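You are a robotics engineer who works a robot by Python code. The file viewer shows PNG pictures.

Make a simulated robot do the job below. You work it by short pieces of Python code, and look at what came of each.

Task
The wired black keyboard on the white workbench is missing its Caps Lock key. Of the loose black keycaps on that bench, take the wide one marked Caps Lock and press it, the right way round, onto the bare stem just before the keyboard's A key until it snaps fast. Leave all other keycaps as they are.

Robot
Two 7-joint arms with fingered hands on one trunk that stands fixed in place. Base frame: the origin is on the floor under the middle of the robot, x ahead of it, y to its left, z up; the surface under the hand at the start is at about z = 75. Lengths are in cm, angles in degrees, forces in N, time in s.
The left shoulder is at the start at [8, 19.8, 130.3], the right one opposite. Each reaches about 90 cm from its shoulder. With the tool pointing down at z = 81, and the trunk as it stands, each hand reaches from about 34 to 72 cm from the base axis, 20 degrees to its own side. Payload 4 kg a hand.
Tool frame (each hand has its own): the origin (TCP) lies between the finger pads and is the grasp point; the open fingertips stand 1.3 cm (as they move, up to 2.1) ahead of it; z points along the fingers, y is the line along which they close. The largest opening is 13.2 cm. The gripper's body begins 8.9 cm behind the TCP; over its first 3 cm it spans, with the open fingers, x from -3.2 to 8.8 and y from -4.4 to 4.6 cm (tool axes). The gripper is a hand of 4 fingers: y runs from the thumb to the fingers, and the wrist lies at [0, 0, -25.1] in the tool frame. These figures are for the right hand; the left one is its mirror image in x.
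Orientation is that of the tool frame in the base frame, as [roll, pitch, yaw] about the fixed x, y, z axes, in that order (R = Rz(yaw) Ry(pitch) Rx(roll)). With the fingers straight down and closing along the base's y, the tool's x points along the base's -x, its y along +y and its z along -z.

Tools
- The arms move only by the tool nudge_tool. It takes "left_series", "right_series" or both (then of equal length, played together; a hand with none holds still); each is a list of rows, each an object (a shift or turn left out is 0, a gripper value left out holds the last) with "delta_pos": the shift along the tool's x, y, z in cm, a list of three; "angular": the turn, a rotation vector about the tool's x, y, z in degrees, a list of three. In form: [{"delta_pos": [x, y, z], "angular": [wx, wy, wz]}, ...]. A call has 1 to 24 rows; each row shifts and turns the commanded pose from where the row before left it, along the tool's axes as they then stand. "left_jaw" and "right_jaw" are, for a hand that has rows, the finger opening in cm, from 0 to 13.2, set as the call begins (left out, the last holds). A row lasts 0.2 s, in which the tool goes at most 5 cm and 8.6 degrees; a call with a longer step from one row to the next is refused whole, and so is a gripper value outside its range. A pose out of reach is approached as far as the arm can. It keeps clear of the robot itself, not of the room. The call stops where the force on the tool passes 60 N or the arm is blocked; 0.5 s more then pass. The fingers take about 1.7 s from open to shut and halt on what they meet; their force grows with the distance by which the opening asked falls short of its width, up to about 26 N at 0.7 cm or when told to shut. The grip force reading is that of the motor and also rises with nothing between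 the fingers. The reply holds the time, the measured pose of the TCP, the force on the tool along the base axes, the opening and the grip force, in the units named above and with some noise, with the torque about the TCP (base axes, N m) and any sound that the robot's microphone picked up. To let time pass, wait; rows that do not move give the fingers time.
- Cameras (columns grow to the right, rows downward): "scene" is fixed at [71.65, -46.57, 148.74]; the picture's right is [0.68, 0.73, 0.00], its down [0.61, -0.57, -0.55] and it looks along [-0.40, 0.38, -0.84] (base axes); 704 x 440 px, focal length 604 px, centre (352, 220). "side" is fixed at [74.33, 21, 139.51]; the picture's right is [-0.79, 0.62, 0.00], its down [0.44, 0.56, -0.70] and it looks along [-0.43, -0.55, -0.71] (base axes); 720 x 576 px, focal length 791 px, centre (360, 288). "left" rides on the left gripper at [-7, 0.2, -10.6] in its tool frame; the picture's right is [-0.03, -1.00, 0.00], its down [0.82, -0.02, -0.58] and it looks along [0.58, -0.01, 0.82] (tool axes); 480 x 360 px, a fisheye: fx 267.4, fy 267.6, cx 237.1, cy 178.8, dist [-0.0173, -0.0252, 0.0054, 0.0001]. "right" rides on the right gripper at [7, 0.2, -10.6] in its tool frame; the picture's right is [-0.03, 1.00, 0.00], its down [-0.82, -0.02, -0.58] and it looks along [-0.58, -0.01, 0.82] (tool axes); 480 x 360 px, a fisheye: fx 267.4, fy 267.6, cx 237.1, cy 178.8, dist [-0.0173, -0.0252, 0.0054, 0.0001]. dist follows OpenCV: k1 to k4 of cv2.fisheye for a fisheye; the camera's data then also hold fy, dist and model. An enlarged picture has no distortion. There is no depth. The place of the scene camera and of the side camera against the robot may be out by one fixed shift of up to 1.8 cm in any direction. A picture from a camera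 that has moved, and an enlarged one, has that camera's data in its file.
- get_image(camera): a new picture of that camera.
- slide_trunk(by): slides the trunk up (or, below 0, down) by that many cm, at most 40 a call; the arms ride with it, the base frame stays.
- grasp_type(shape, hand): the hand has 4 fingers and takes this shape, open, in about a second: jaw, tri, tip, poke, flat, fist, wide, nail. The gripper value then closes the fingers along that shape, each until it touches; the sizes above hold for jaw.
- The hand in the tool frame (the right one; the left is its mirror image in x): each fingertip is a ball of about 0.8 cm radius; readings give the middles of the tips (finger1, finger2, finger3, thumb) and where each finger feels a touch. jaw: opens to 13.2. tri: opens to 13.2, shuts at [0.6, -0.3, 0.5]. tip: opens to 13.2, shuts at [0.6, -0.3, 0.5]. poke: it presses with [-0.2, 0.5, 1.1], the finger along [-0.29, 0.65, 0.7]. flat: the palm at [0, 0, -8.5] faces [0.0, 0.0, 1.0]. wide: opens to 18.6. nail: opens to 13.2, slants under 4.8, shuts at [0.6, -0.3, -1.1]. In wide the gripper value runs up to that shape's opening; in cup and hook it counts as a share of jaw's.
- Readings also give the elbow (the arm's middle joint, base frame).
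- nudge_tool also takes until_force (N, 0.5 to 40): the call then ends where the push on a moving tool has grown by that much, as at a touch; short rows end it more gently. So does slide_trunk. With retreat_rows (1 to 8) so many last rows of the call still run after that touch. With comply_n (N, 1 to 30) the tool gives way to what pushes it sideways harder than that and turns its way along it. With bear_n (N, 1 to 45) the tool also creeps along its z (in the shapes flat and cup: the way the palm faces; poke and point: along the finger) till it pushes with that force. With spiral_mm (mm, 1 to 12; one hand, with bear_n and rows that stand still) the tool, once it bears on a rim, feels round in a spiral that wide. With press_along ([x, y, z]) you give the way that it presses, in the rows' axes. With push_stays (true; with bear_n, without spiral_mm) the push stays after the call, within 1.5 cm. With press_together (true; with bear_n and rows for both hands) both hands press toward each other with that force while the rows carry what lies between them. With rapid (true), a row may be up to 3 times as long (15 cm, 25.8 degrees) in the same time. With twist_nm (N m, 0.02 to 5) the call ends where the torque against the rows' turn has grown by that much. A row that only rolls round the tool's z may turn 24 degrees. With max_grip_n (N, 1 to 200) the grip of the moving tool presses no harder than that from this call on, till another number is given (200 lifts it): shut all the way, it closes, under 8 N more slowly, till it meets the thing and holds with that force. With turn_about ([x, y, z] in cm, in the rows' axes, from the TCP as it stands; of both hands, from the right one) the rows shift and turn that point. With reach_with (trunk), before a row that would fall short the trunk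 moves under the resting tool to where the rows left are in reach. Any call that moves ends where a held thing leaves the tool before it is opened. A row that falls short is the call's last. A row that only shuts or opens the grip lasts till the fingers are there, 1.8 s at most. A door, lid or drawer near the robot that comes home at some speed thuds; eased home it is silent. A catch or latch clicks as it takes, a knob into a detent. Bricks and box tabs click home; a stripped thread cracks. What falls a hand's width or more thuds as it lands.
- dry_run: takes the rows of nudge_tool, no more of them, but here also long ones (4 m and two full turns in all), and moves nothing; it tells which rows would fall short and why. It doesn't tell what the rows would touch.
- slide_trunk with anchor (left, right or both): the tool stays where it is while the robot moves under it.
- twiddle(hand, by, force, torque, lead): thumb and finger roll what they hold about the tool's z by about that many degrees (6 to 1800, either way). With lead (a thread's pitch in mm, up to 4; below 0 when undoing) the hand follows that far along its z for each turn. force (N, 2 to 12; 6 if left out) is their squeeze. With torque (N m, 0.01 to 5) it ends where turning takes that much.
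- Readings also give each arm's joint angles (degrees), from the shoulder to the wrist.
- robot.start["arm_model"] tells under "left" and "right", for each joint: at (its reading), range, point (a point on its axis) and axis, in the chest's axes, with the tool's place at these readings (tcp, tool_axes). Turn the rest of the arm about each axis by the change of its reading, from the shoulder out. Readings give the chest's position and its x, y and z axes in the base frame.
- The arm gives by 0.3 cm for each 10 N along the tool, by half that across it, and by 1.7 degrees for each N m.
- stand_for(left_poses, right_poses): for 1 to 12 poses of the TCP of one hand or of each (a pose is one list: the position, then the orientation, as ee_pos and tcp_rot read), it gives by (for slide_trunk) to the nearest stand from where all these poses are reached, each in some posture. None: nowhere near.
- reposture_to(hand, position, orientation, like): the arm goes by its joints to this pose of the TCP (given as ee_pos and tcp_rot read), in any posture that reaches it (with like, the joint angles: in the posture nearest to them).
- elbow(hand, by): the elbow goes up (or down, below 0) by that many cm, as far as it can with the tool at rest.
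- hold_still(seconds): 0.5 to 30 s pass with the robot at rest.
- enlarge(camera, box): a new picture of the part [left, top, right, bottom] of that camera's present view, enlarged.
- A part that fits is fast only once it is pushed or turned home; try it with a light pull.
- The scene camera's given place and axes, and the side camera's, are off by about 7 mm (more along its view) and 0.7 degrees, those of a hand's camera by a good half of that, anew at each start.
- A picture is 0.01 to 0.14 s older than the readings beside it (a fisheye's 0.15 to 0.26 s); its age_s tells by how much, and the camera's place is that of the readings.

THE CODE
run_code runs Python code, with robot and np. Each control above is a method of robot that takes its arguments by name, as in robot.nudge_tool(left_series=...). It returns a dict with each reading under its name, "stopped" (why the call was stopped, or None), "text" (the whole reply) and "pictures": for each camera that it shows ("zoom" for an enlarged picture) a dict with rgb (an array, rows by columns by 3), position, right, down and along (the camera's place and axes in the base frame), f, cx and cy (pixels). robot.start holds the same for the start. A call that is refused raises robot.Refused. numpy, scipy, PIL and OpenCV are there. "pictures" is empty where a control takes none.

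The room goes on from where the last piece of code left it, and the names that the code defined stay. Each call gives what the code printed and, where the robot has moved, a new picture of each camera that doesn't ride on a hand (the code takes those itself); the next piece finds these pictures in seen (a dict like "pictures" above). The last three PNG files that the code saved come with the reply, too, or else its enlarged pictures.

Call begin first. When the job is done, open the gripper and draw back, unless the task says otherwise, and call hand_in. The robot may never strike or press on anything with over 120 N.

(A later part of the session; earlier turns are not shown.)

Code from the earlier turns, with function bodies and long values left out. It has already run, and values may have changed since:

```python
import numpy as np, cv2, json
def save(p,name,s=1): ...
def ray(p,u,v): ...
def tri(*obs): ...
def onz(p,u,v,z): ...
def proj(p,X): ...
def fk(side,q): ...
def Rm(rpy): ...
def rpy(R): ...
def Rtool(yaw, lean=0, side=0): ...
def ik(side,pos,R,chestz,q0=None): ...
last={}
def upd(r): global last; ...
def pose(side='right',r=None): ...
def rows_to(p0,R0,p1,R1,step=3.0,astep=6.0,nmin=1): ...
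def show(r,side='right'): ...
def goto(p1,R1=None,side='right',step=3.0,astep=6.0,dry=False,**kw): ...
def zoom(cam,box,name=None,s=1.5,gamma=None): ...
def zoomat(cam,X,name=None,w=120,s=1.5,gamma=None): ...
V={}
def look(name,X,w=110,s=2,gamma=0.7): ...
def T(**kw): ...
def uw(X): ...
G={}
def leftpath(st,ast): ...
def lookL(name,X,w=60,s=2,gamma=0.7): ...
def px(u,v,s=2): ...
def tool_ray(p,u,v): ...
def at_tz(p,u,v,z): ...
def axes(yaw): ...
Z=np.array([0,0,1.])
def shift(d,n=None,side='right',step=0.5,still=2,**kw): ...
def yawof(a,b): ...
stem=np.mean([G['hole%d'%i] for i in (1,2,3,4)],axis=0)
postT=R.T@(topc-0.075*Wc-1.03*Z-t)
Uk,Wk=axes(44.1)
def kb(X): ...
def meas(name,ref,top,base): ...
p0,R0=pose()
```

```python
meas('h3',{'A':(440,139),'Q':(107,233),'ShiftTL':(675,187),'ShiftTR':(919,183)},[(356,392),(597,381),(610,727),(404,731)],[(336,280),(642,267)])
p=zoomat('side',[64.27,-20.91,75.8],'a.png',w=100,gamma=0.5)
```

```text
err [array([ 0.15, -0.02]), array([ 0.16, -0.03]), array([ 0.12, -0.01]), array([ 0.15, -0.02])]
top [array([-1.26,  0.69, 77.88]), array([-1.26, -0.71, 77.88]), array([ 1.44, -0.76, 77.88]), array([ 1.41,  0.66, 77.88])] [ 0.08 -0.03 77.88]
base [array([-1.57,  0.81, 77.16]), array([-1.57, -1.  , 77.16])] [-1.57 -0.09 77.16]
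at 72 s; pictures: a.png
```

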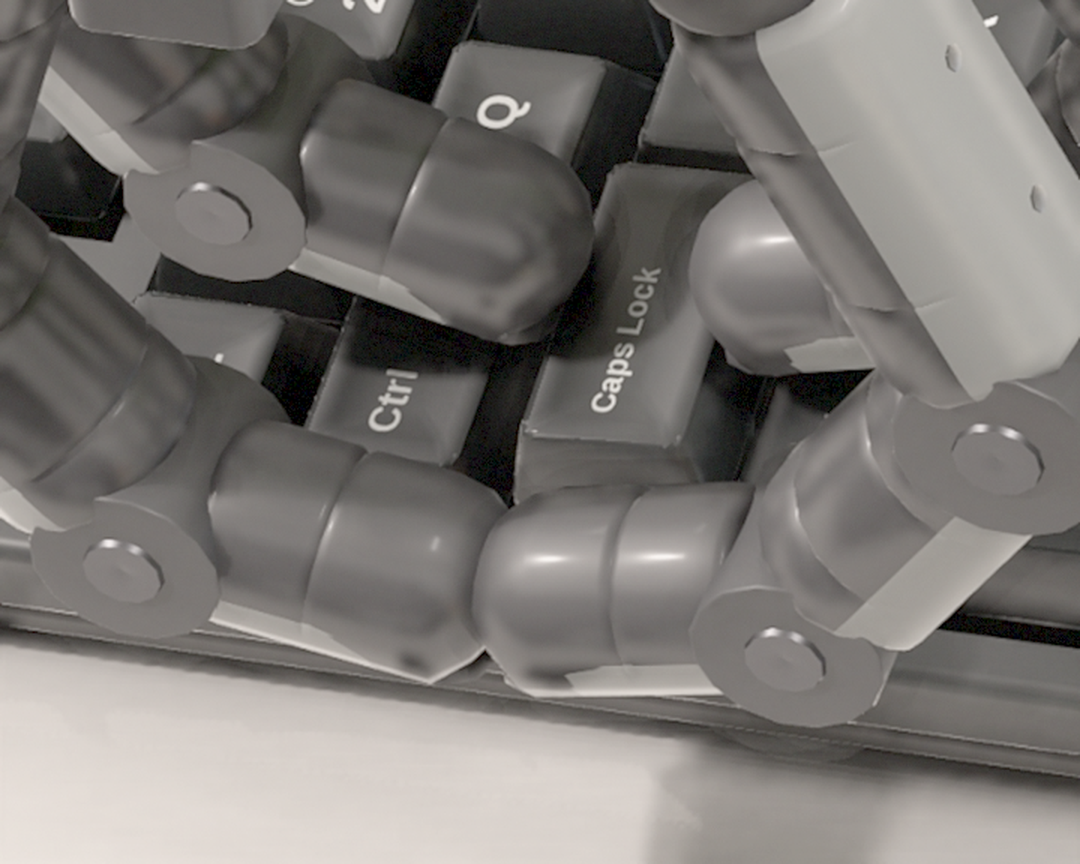

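```python
r=shift(0.09*Wk+0.02*Uk,n=1,still=3)
upd(robot.hold_still(seconds=0.7));show(last)
look('h4',stem+[0,0,0.8],w=130,gamma=0.5)
p=lookL('l13',stem+[0,0,1.0],w=70,gamma=0.55)
def match(a,b,u,v,h=40,srch=70):
    A=cv2.resize(np.asarray(V[a]['rgb']).astype(np.float32).mean(2),None,fx=2,fy=2,interpolation=cv2.INTER_CUBIC)
    B=cv2.resize(np.asarray(V[b]['rgb']).astype(np.float32).mean(2),None,fx=2,fy=2,interpolation=cv2.INTER_CUBIC)
    m=cv2.matchTemplate(B,A[v-h:v+h,u-h:u+h],cv2.TM_CCOEFF_NORMED)
    M=np.full_like(m,-1);s=(slice(max(0,v-h-srch),v-h+srch),slice(max(0,u-h-srch),u-h+srch));M[s]=m[s]
    j,i=np.unravel_index(M.argmax(),M.shape);return np.array([i+h,j+h]),float(M.max())
def remeas(b):
    A,sa=match('h3',b,440,139,45);Q,sq=match('h3',b,107,233,45);C,s=match('h3',b,484,640,55);print(A,sa,Q,sq,C,s)
    d=C-[484,640]
    meas(b,{'A':tuple(A),'Q':tuple(Q)},[tuple(d+x) for x in [(356,392),(597,381),(610,727),(404,731)]],[tuple(d+x) for x in [(336,280),(642,267)]])
remeas('h4')
```

```text
t 73.0 pos [65.61, -20.5, 77.93] rot [179.7, 11.9, -136.9] F [1.1, 0.0, 0.6] open 0.35 grip 3.0 stopped None chest [0.39, -0.02, 109.27]
t 73.7 pos [65.61, -20.49, 77.93] rot [179.7, 11.9, -136.9] F [-0.6, -0.1, 0.6] open 0.35 grip 3.1 stopped None chest [0.39, -0.02, 109.27]
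[440 139] 0.9997919797897339 [107 233] 0.9997349381446838 [484 640] 0.999618649482727
err [array([ 0.15, -0.02]), array([ 0.16, -0.03])]
top [array([-1.26,  0.69, 77.88]), array([-1.27, -0.7 , 77.88]), array([ 1.43, -0.75, 77.88]), array([ 1.4 ,  0.67, 77.88])] [ 0.07 -0.02 77.88]
base [array([-1.58,  0.82, 77.16]), array([-1.58, -0.99, 77.16])] [-1.58 -0.09 77.16]
at 74 s; pictures: scene, side, h4.png, l13.png
```

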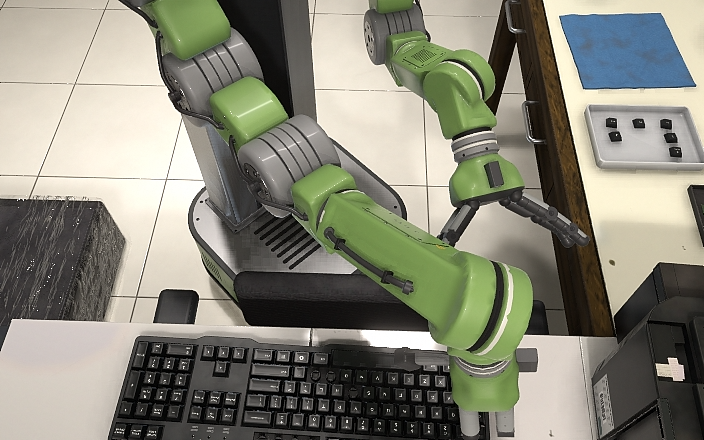

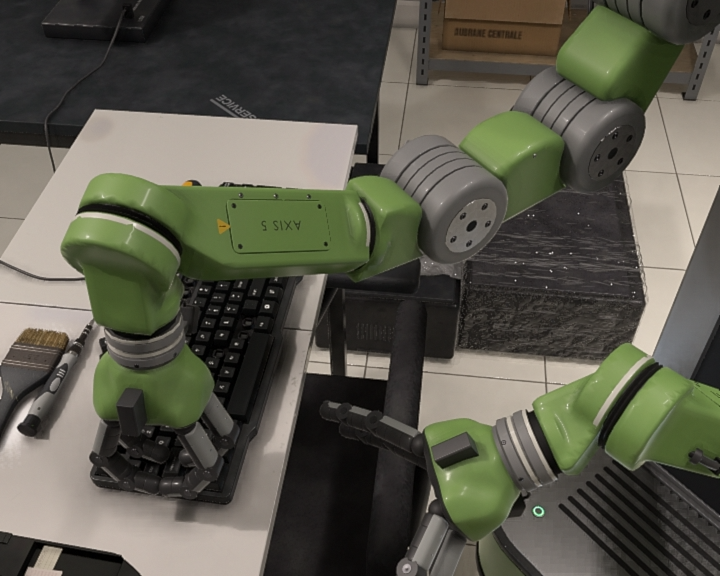

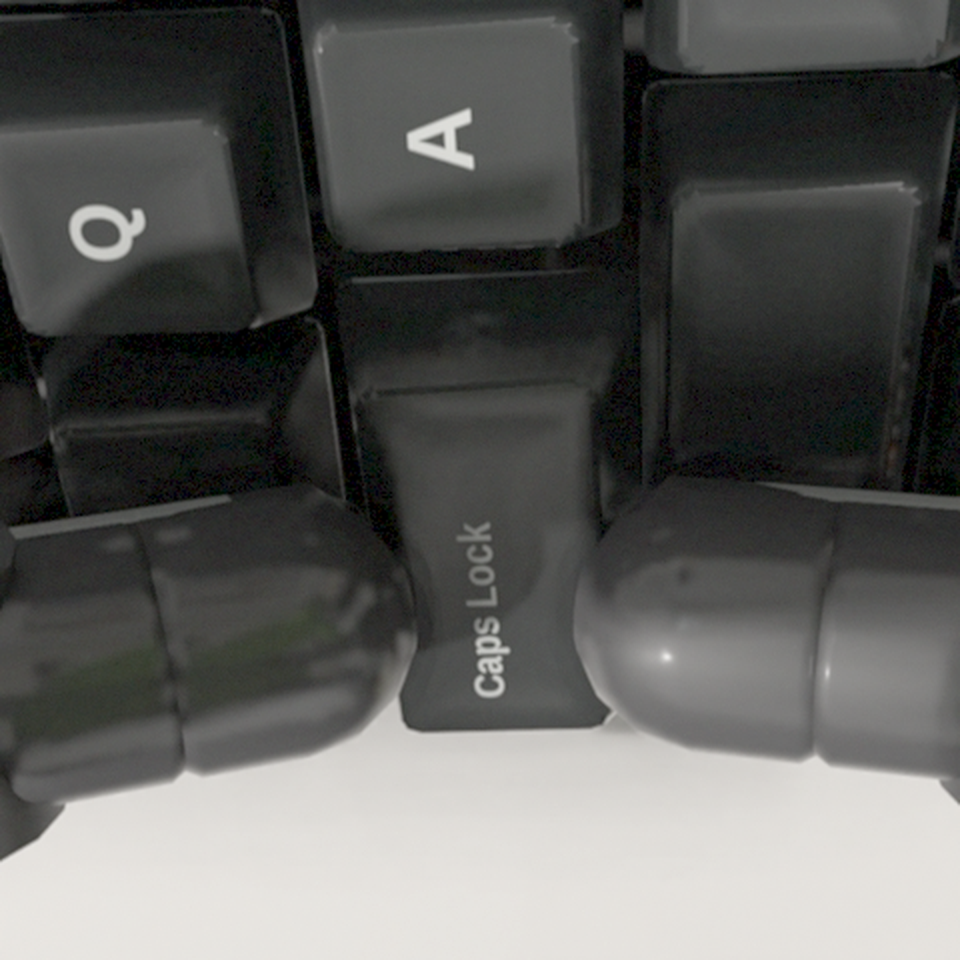

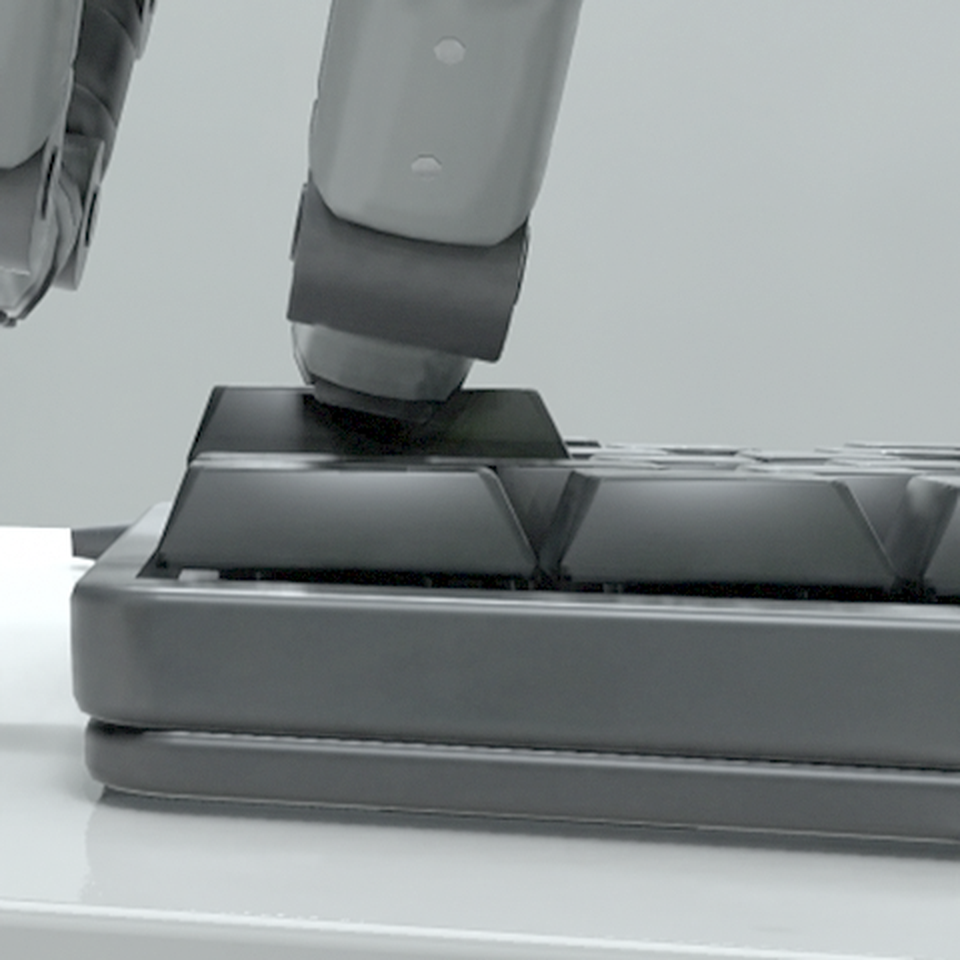

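```python
r=shift(0.08*Wk,n=1,still=3)
upd(robot.hold_still(seconds=0.7));show(last);print(last['right_joint angles'])
look('h5',stem+[0,0,0.8],w=130,gamma=0.5)
p=lookL('l14',stem+[0,0,1.0],w=70,gamma=0.55)
remeas('h5')
```

```text
t 75.1 pos [65.58, -20.86, 78.04] rot [179.7, 11.9, -136.9] F [0.5, 0.3, 0.3] open 0.35 grip 2.4 stopped None chest [0.39, -0.02, 109.27]
t 75.8 pos [65.58, -20.86, 78.04] rot [179.7, 11.9, -136.9] F [-0.3, 0.6, -0.1] open 0.35 grip 2.8 stopped None chest [0.39, -0.02, 109.27]
[4.8, 27.1, 46.1, 42.4, 137.6, 137.0, -6.3]
[460 139] 0.9966901540756226 [127 232] 0.9861724376678467 [485 632] 0.9925014972686768
err [array([ 0.11, -0.13]), array([ 0.12, -0.12])]
top [array([-1.37,  0.78, 77.99]), array([-1.37, -0.62, 77.99]), array([ 1.34, -0.67, 77.99]), array([ 1.3 ,  0.75, 77.99])] [-0.03  0.06 77.99]
base [array([-1.68,  0.9 , 77.27]), array([-1.68, -0.91, 77.27])] [-1.68 -0.   77.27]
at 76 s; pictures: scene, side, h5.png, l14.png
```

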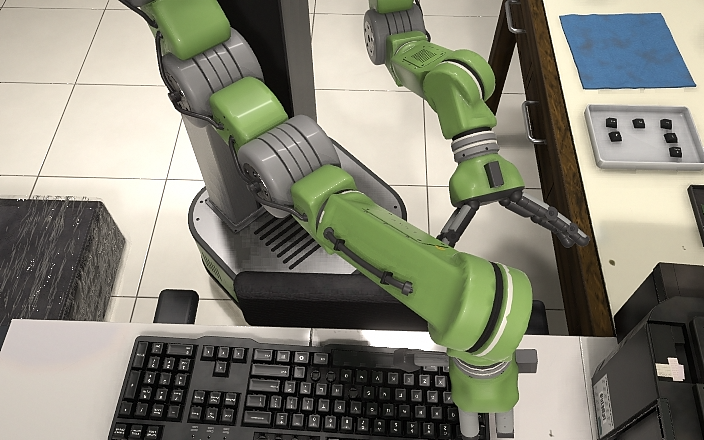

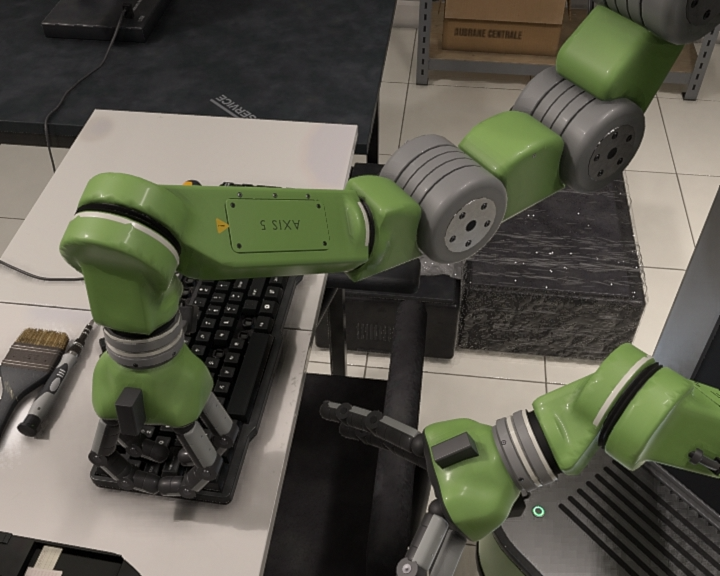

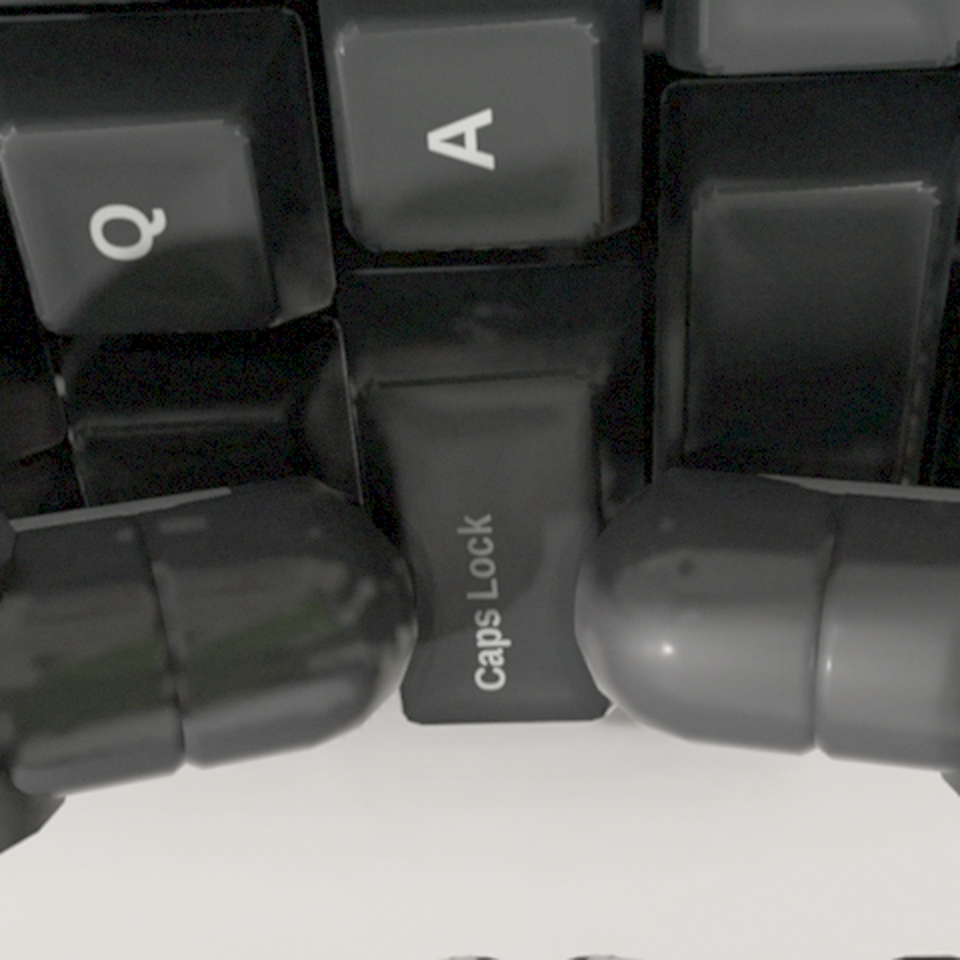

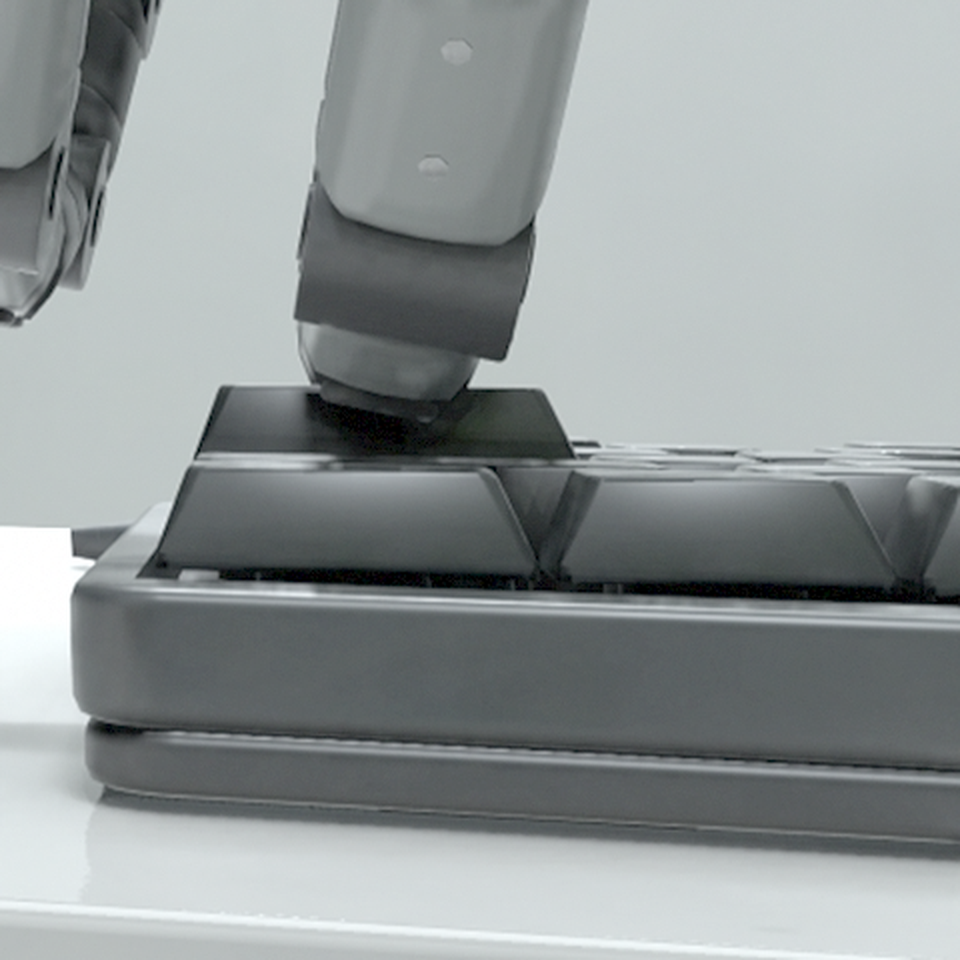

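```python
r=shift(0.10*Uk-0.03*Wk-0.18*Z,n=2,still=3,until_force=2.5)
upd(robot.hold_still(seconds=0.7));show(last);print(last.get('right_touch'),last['right_mean force'])
look('h6',stem+[0,0,0.8],w=130,gamma=0.5)
p=lookL('l15',stem+[0,0,1.0],w=70,gamma=0.55)
remeas('h6')
```

```text
t 77.5 pos [65.72, -20.54, 77.93] rot [179.7, 11.9, -136.9] F [-1.0, 0.2, 0.4] open 0.34 grip 2.8 stopped None chest [0.39, -0.02, 109.27]
t 78.2 pos [65.72, -20.55, 77.93] rot [179.7, 11.9, -136.9] F [1.0, -1.6, 0.3] open 0.35 grip 3.0 stopped None chest [0.39, -0.02, 109.27]
[[2.31, 0.61, -0.3], None, None, [2.3, -0.96, -0.19]] [0.15, -0.02, -0.22]
[450 129] 0.9968088269233704 [112 223] 0.9893733263015747 [472 623] 0.996501624584198
err [array([ 0.06, -0.08]), array([ 0.07, -0.08])]
top [array([-1.32,  0.8 , 77.88]), array([-1.33, -0.58, 77.88]), array([ 1.35, -0.63, 77.88]), array([ 1.31,  0.77, 77.88])] [ 0.    0.09 77.88]
base [array([-1.63,  0.93, 77.16]), array([-1.63, -0.87, 77.16])] [-1.63  0.03 77.16]
at 79 s; pictures: scene, side, h6.png, l15.png
```

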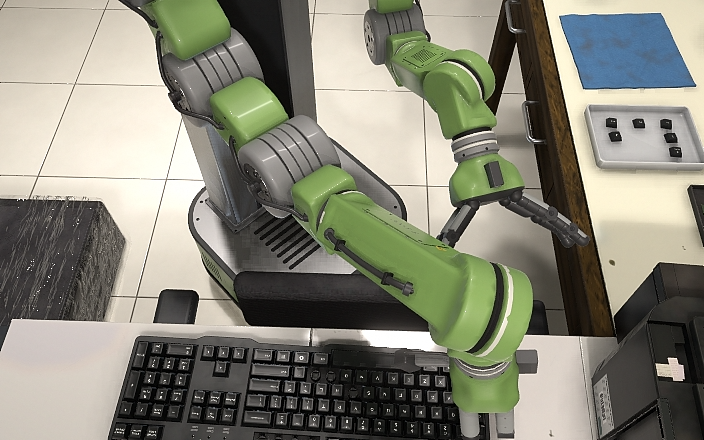

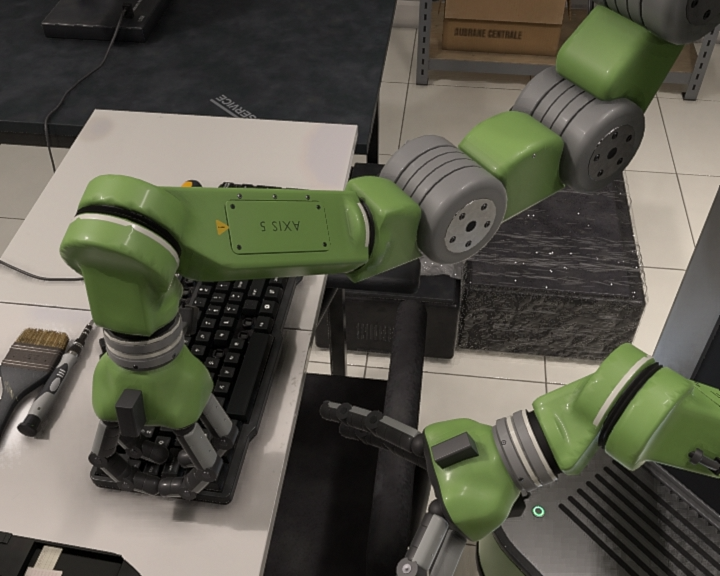

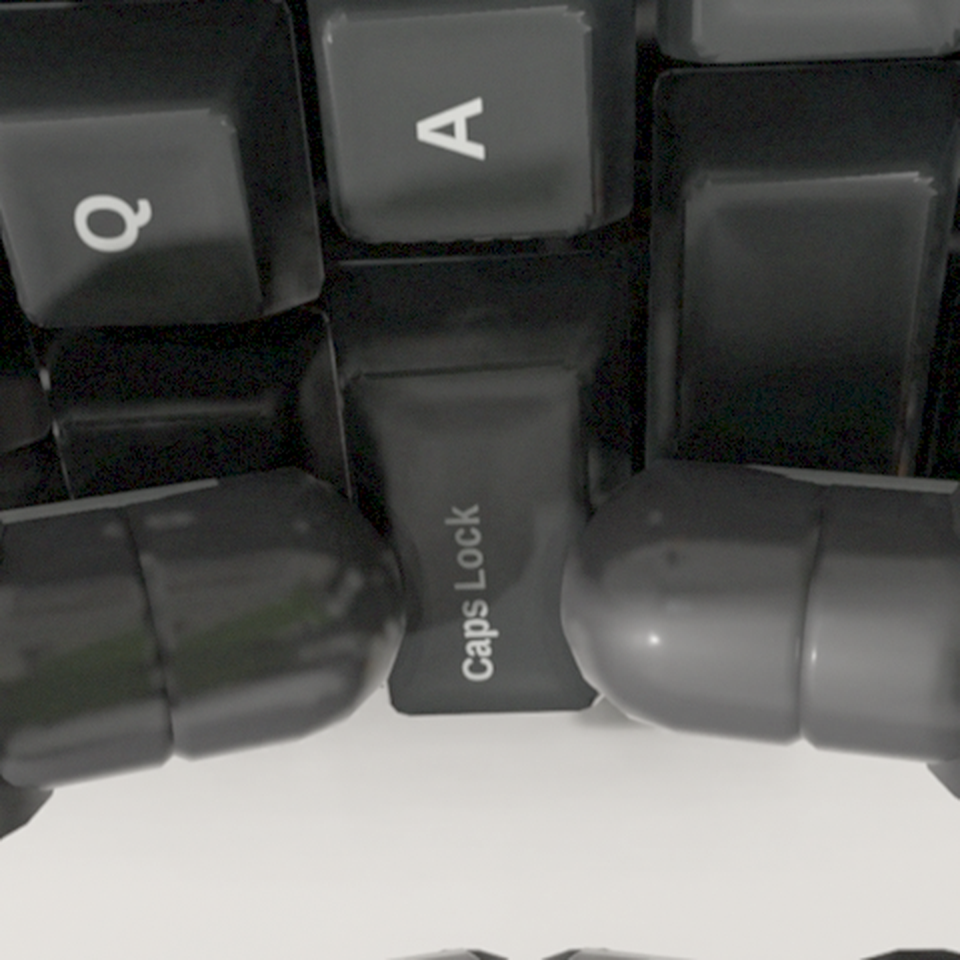

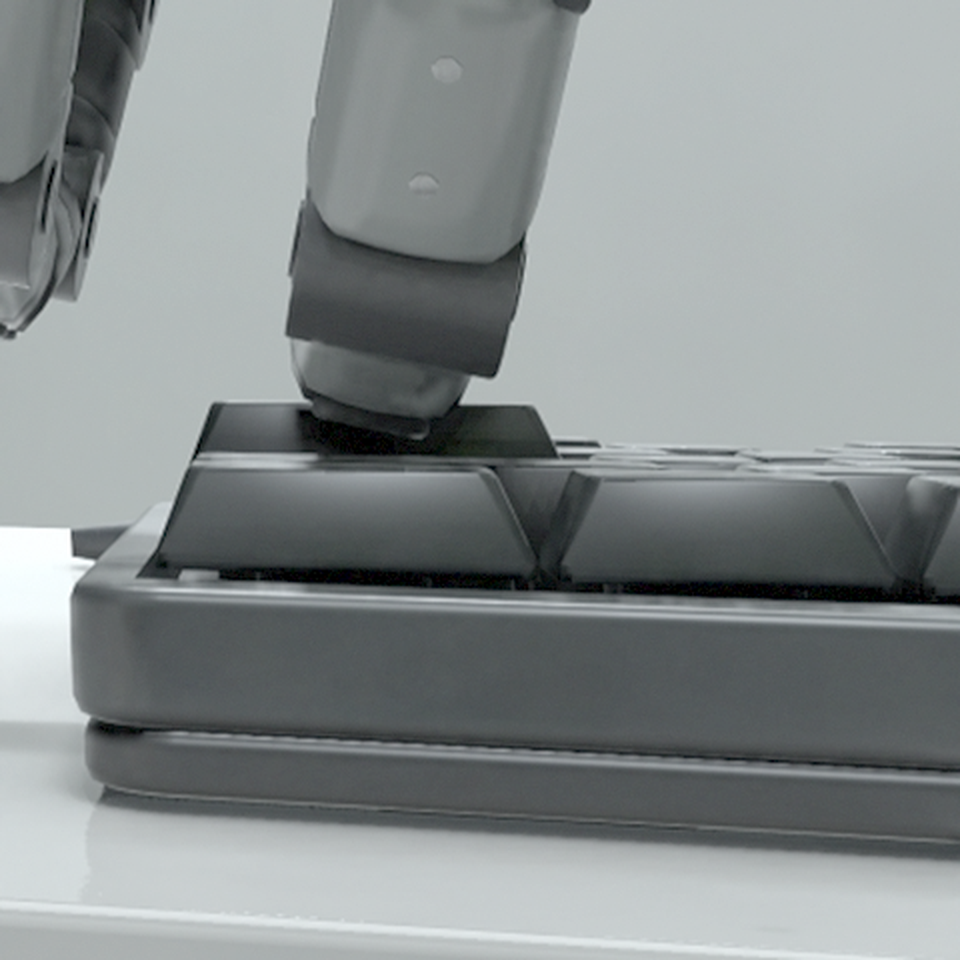

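```python
r=upd(robot.nudge_tool(right_series=[{'delta_pos':[0,0,0]}]*3,right_jaw=1.7));print(r['text'])
upd(robot.hold_still(seconds=1.0));show(last);print(last.get('right_touch'))
look('h7',stem+[0,0,0.8],w=130,gamma=0.5)
p=lookL('l16',stem+[0,0,1.0],w=70,gamma=0.55)
```

```text
t: 80.3
left_ee_pos: [56.63, -6.37, 79.83]
left_tcp_rot: [179.9, -63.0, -27.9]
left_contact_force: [-0.5, -0.5, 0.4]
left_mean force: [0.05, -0.14, 0.13]
left_moment: [0.01, -0.01, 0.02]
left_opening: 18.6
left_grip_force: 0.2
left_shape: wide
left_fingertips: [[-1.73, 10.26, -1.21], [1.65, 10.19, -1.2], [1.84, -10.19, -1.21], [-1.77, -10.03, -1.35]]
left_joint angles: [-28.5, -11.7, 28.6, 105.9, 160.2, 70.2, 71.1]
left_elbow: [11.89, 17.15, 77.56]
right_ee_pos: [65.72, -20.55, 77.93]
right_tcp_rot: [179.7, 11.9, -136.9]
right_contact_force: [0.2, 0.4, -0.6]
right_mean force: [-0.12, -0.27, 0.05]
right_moment: [0.02, 0.01, -0.01]
right_opening: 1.72
right_grip_force: 0.0
right_shape: nail
right_fingertips: [[1.8, 1.56, -1.13], [-1.79, 1.68, -0.98], [-1.81, -1.68, -1.06], [1.81, -1.74, -1.13]]
right_joint angles: [4.7, 27.2, 45.8, 42.4, 137.7, 136.8, -6.1]
right_elbow: [32.54, -21.7, 92.94]
right joints allow a turn about the tool's z of: [190.0, -170.0]
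trunk travel left (down, up): [-49.9, 34.1]
chest position: [0.39, -0.02, 109.27]
chest axes: [[1.0, 0.0, -0.0025], [0.0, 1.0, 0.0005], [0.0025, -0.0005, 1.0]]
t 81.3 pos [65.71, -20.55, 77.93] rot [179.7, 11.9, -136.9] F [-0.6, 0.2, 0.9] open 1.72 grip 0.0 stopped None chest [0.39, -0.02, 109.27]
None
at 82 s; pictures: scene, side, h7.png, l16.png
```

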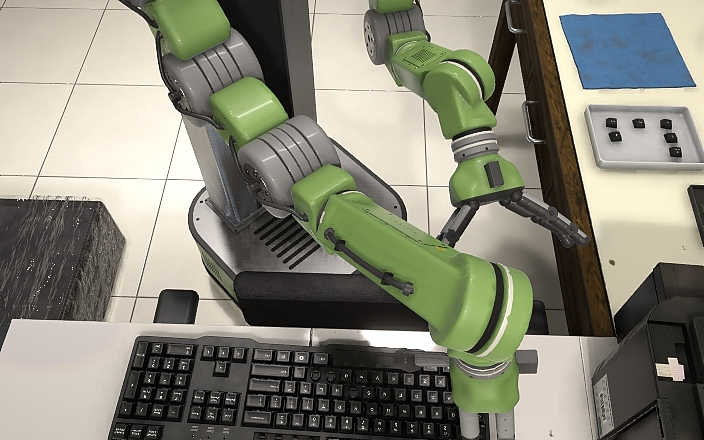

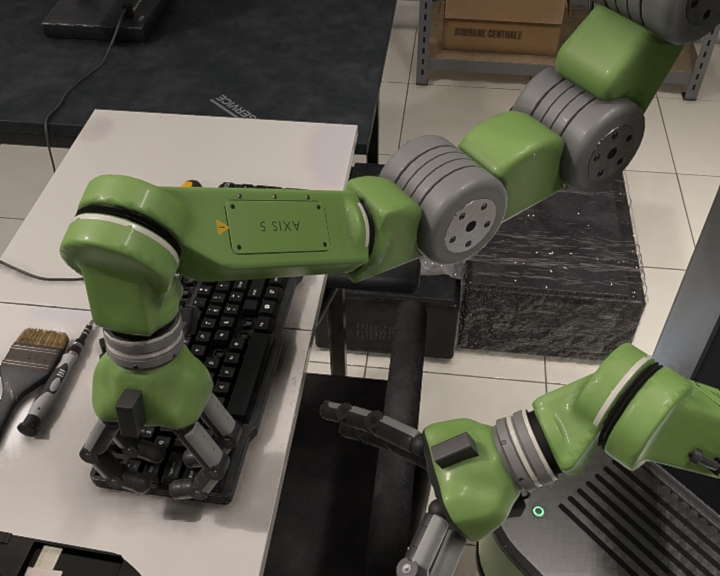

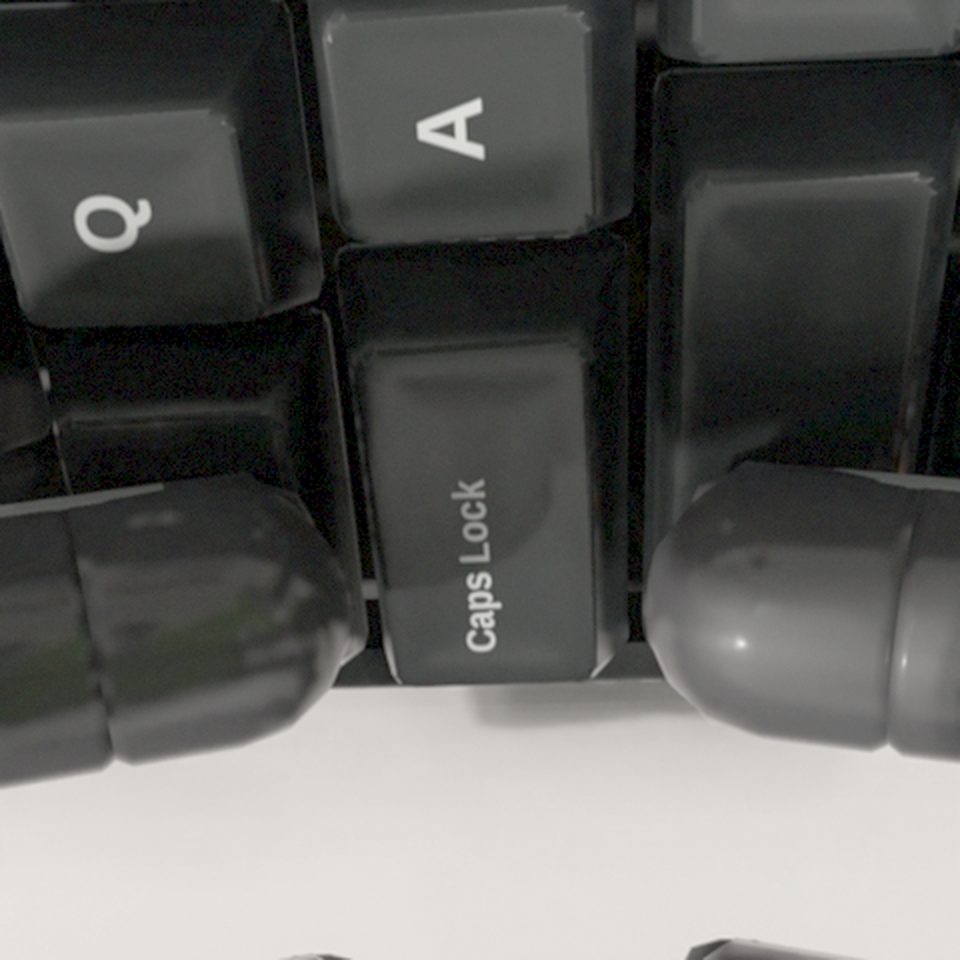

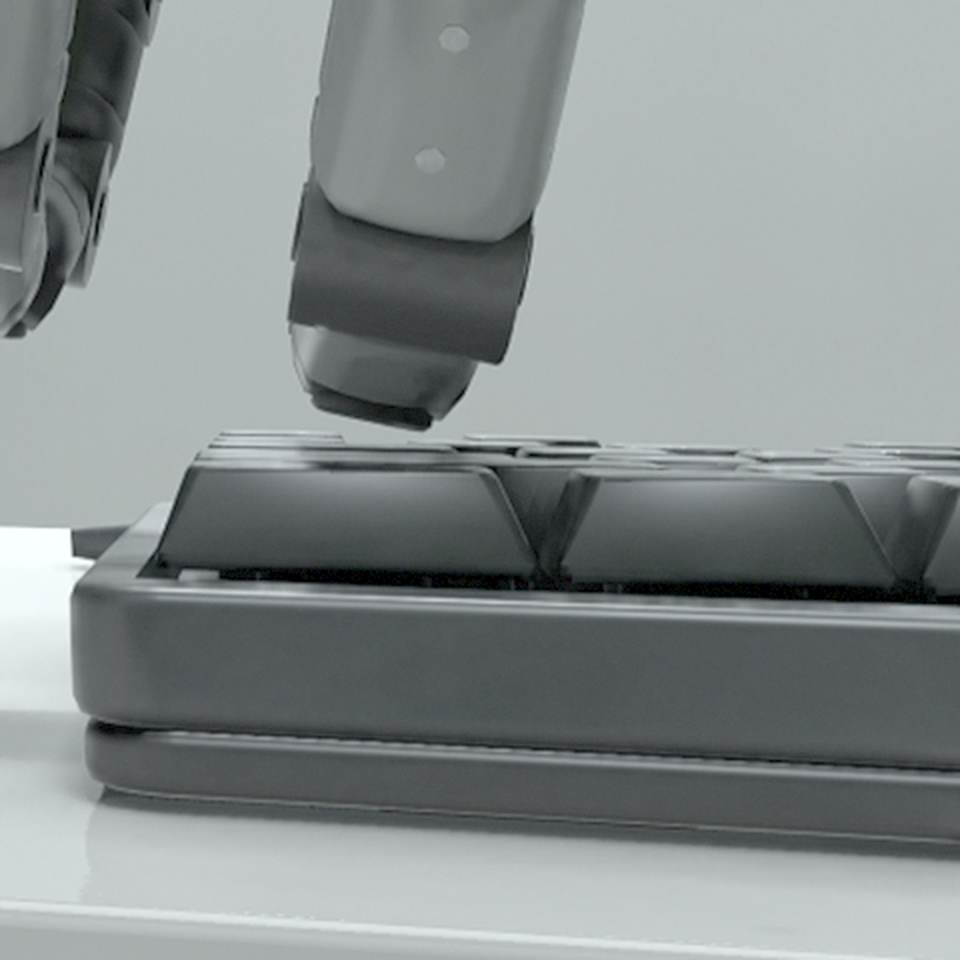

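```python
r=shift(4.5*Z,step=1.0)
r=upd(robot.grasp_type(shape='poke',hand='right'));print(r['text'])
upd(robot.hold_still(seconds=0.5))
p0,R0=pose()
for t in last['right_fingertips']: print(kb(p0+R0@np.array(t)))
p=lookL('l17',stem+[0,0,4.0],w=150,gamma=0.55)
r=robot.get_image(camera='right'); save(r['pictures']['right'],'c.png',2)
p=zoom('side',[110,400,250,512],'a.png',gamma=0.55)
```

```text
t 83.3 pos [65.69, -20.66, 82.44] rot [179.7, 11.9, -136.9] F [-0.7, -0.2, 0.7] open 1.72 grip 0.1 stopped None chest [0.39, -0.01, 109.27]
t: 84.9
left_ee_pos: [56.63, -6.37, 79.83]
left_tcp_rot: [179.9, -63.0, -27.9]
left_contact_force: [-0.7, 0.5, 0.1]
left_moment: [-0.03, 0.02, 0.0]
left_opening: 18.6
left_grip_force: 0.1
left_shape: wide
left_fingertips: [[-1.73, 10.26, -1.21], [1.65, 10.19, -1.2], [1.84, -10.19, -1.21], [-1.77, -10.03, -1.35]]
left_joint angles: [-28.5, -11.7, 28.6, 105.9, 160.2, 70.2, 71.1]
left_elbow: [11.89, 17.15, 77.56]
right_ee_pos: [65.7, -20.67, 82.45]
right_tcp_rot: [179.7, 11.9, -136.9]
right_contact_force: [0.8, 0.1, 0.7]
right_moment: [0.02, 0.0, 0.01]
right_opening: 0.01
right_grip_force: 0.0
right_shape: poke
right_fingertips: [[1.78, 1.01, -2.91], [-1.85, 0.85, -3.03], [-1.81, -0.93, -3.25], [0.1, 0.18, 0.6]]
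right_joint angles: [4.7, 29.7, 51.1, 38.3, 132.6, 143.9, -10.7]
right_elbow: [33.28, -21.46, 95.71]
trunk travel left (down, up): [-49.9, 34.1]
chest position: [0.39, -0.02, 109.27]
chest axes: [[1.0, 0.0, -0.0025], [0.0, 1.0, 0.0005], [0.0025, -0.0005, 1.0]]
[-0.25 -1.15 85.36]
[ 3.32 -1.15 86.01]
[ 3.28  1.07 86.07]
[ 2.35 -0.11 81.89]
at 85 s; pictures: scene, side, l17.png, c.png, a.png
```

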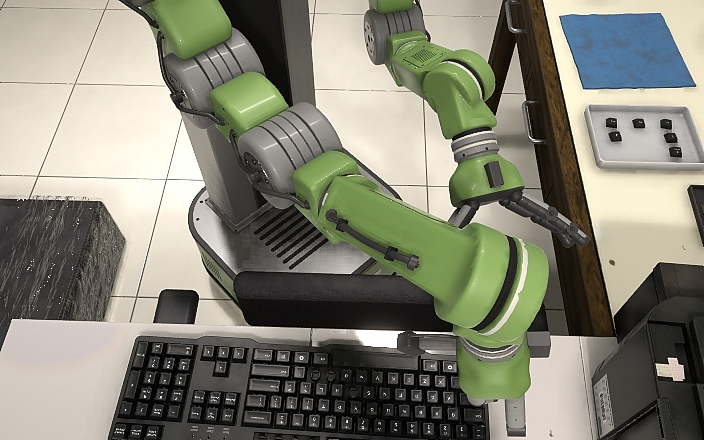

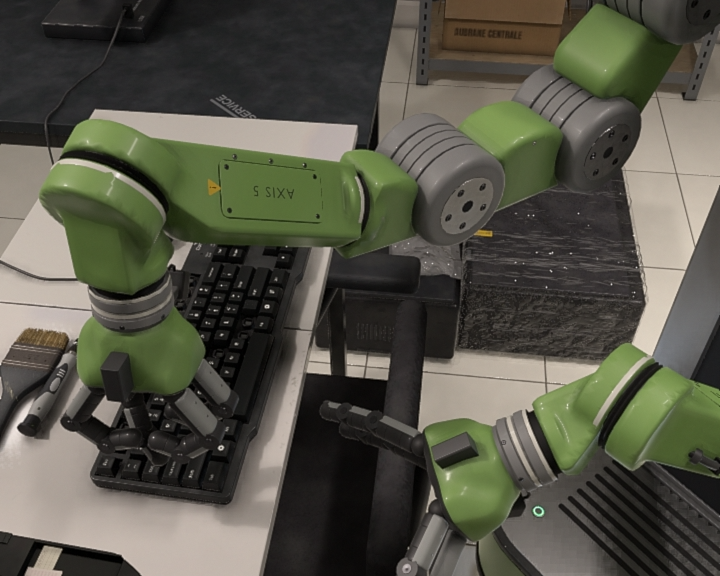

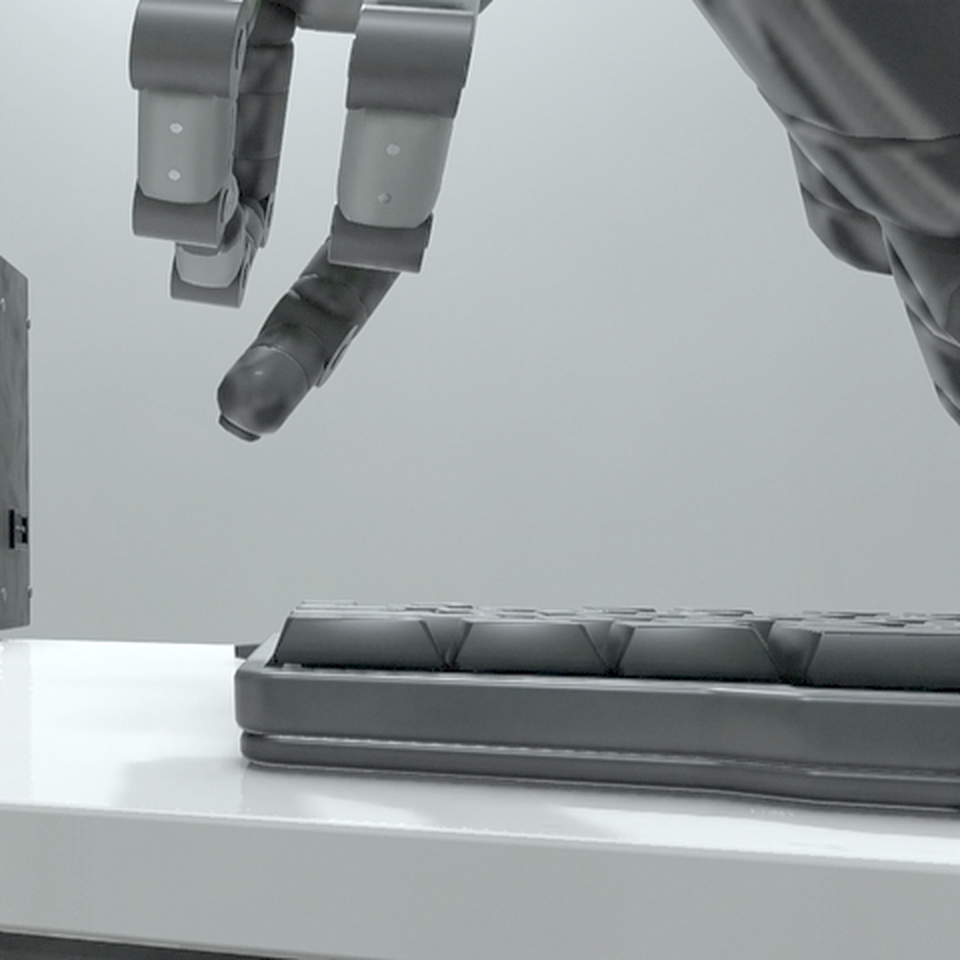

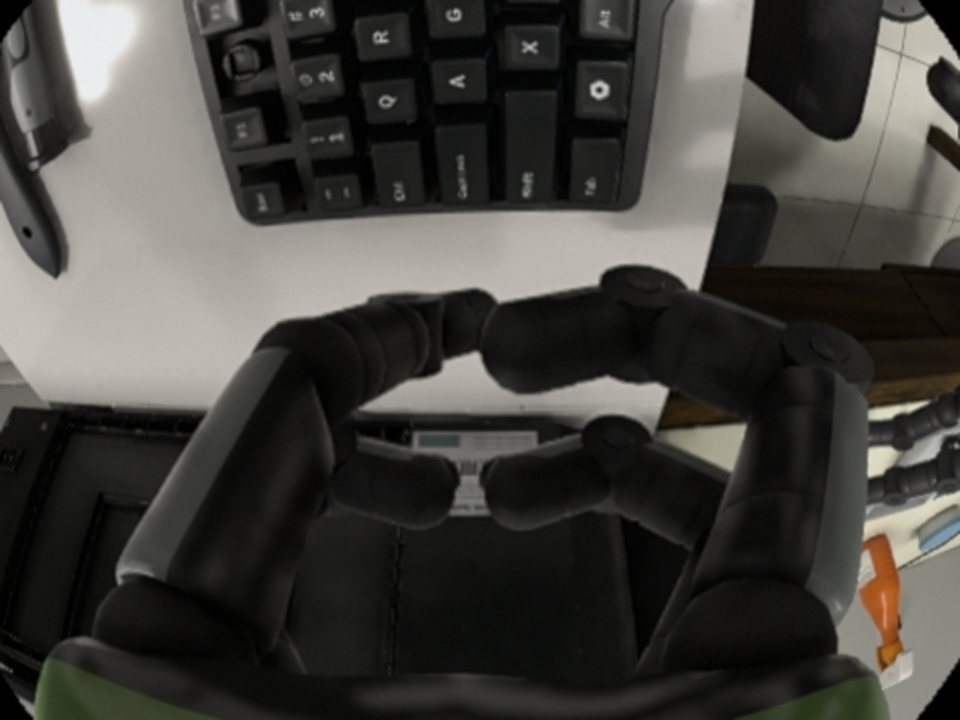

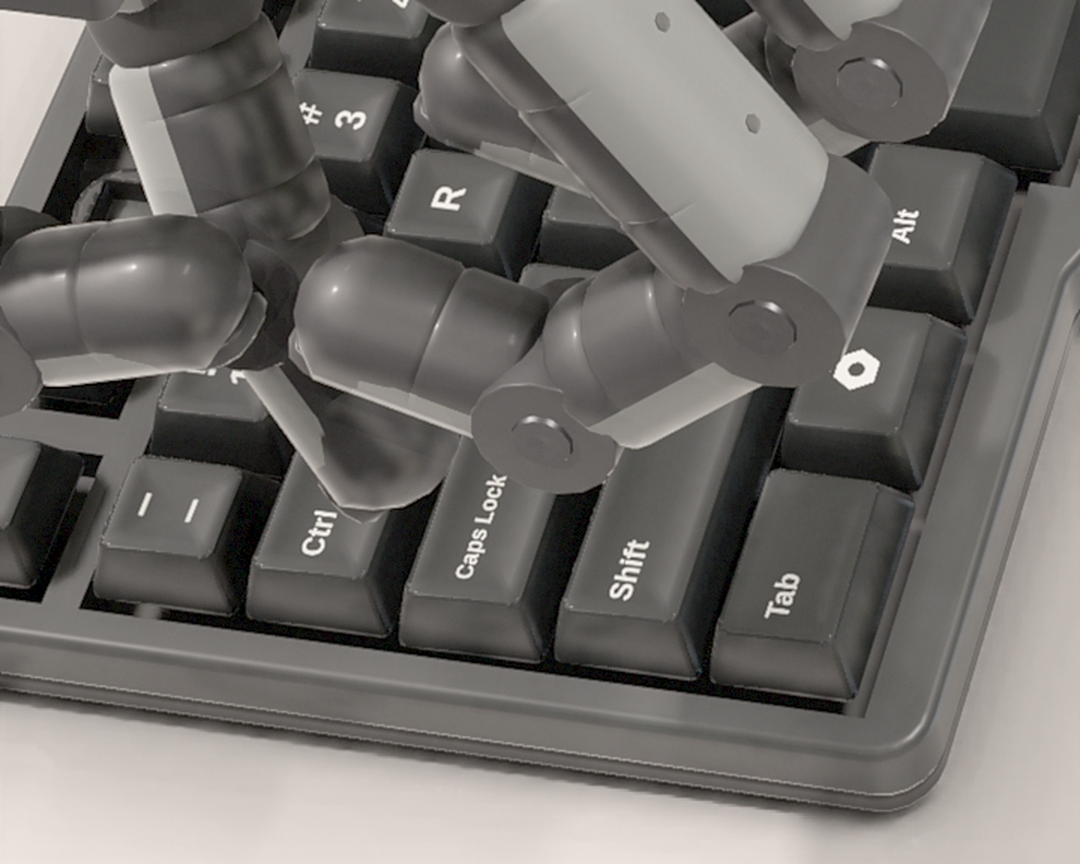

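```python
RK=Rtool(43.0,5)
TH=np.array([0.1,0.18,0.6])
tgt=stem-0.08*Uk+0.15*Wk;tgt[2]=77.45+0.9+1.5
goto(tgt-RK@TH,RK,dry=True)
r=goto(tgt-RK@TH,RK,step=1,astep=2.5)
upd(robot.hold_still(seconds=0.7));p0,R0=pose();print(kb(p0+R0@np.array(last['right_fingertips'][3])))
look('k1',stem+[0,0,1.5],w=130,gamma=0.5)
p=lookL('l18',stem+[0,0,1.5],w=70,gamma=0.55)
p=zoom('side',[120,420,230,508],'a.png',gamma=0.55)
```

```text
every row is in reach
right fingertips at the last pose, as now bent (base frame): [[62.1, -23.1, 83.6], [64.7, -20.6, 83.9], [66.2, -22.3, 83.9], [64.4, -22.4, 79.9]]
t 86.5 pos [64.47, -22.51, 80.48] rot [-179.7, 5.2, -137.3] F [-1.0, -0.4, 0.3] open 0.01 grip 0.1 stopped None chest [0.4, -0.02, 109.27]
[ 0.15  0.33 79.92]
at 88 s; pictures: scene, side, k1.png, l18.png, a.png
```

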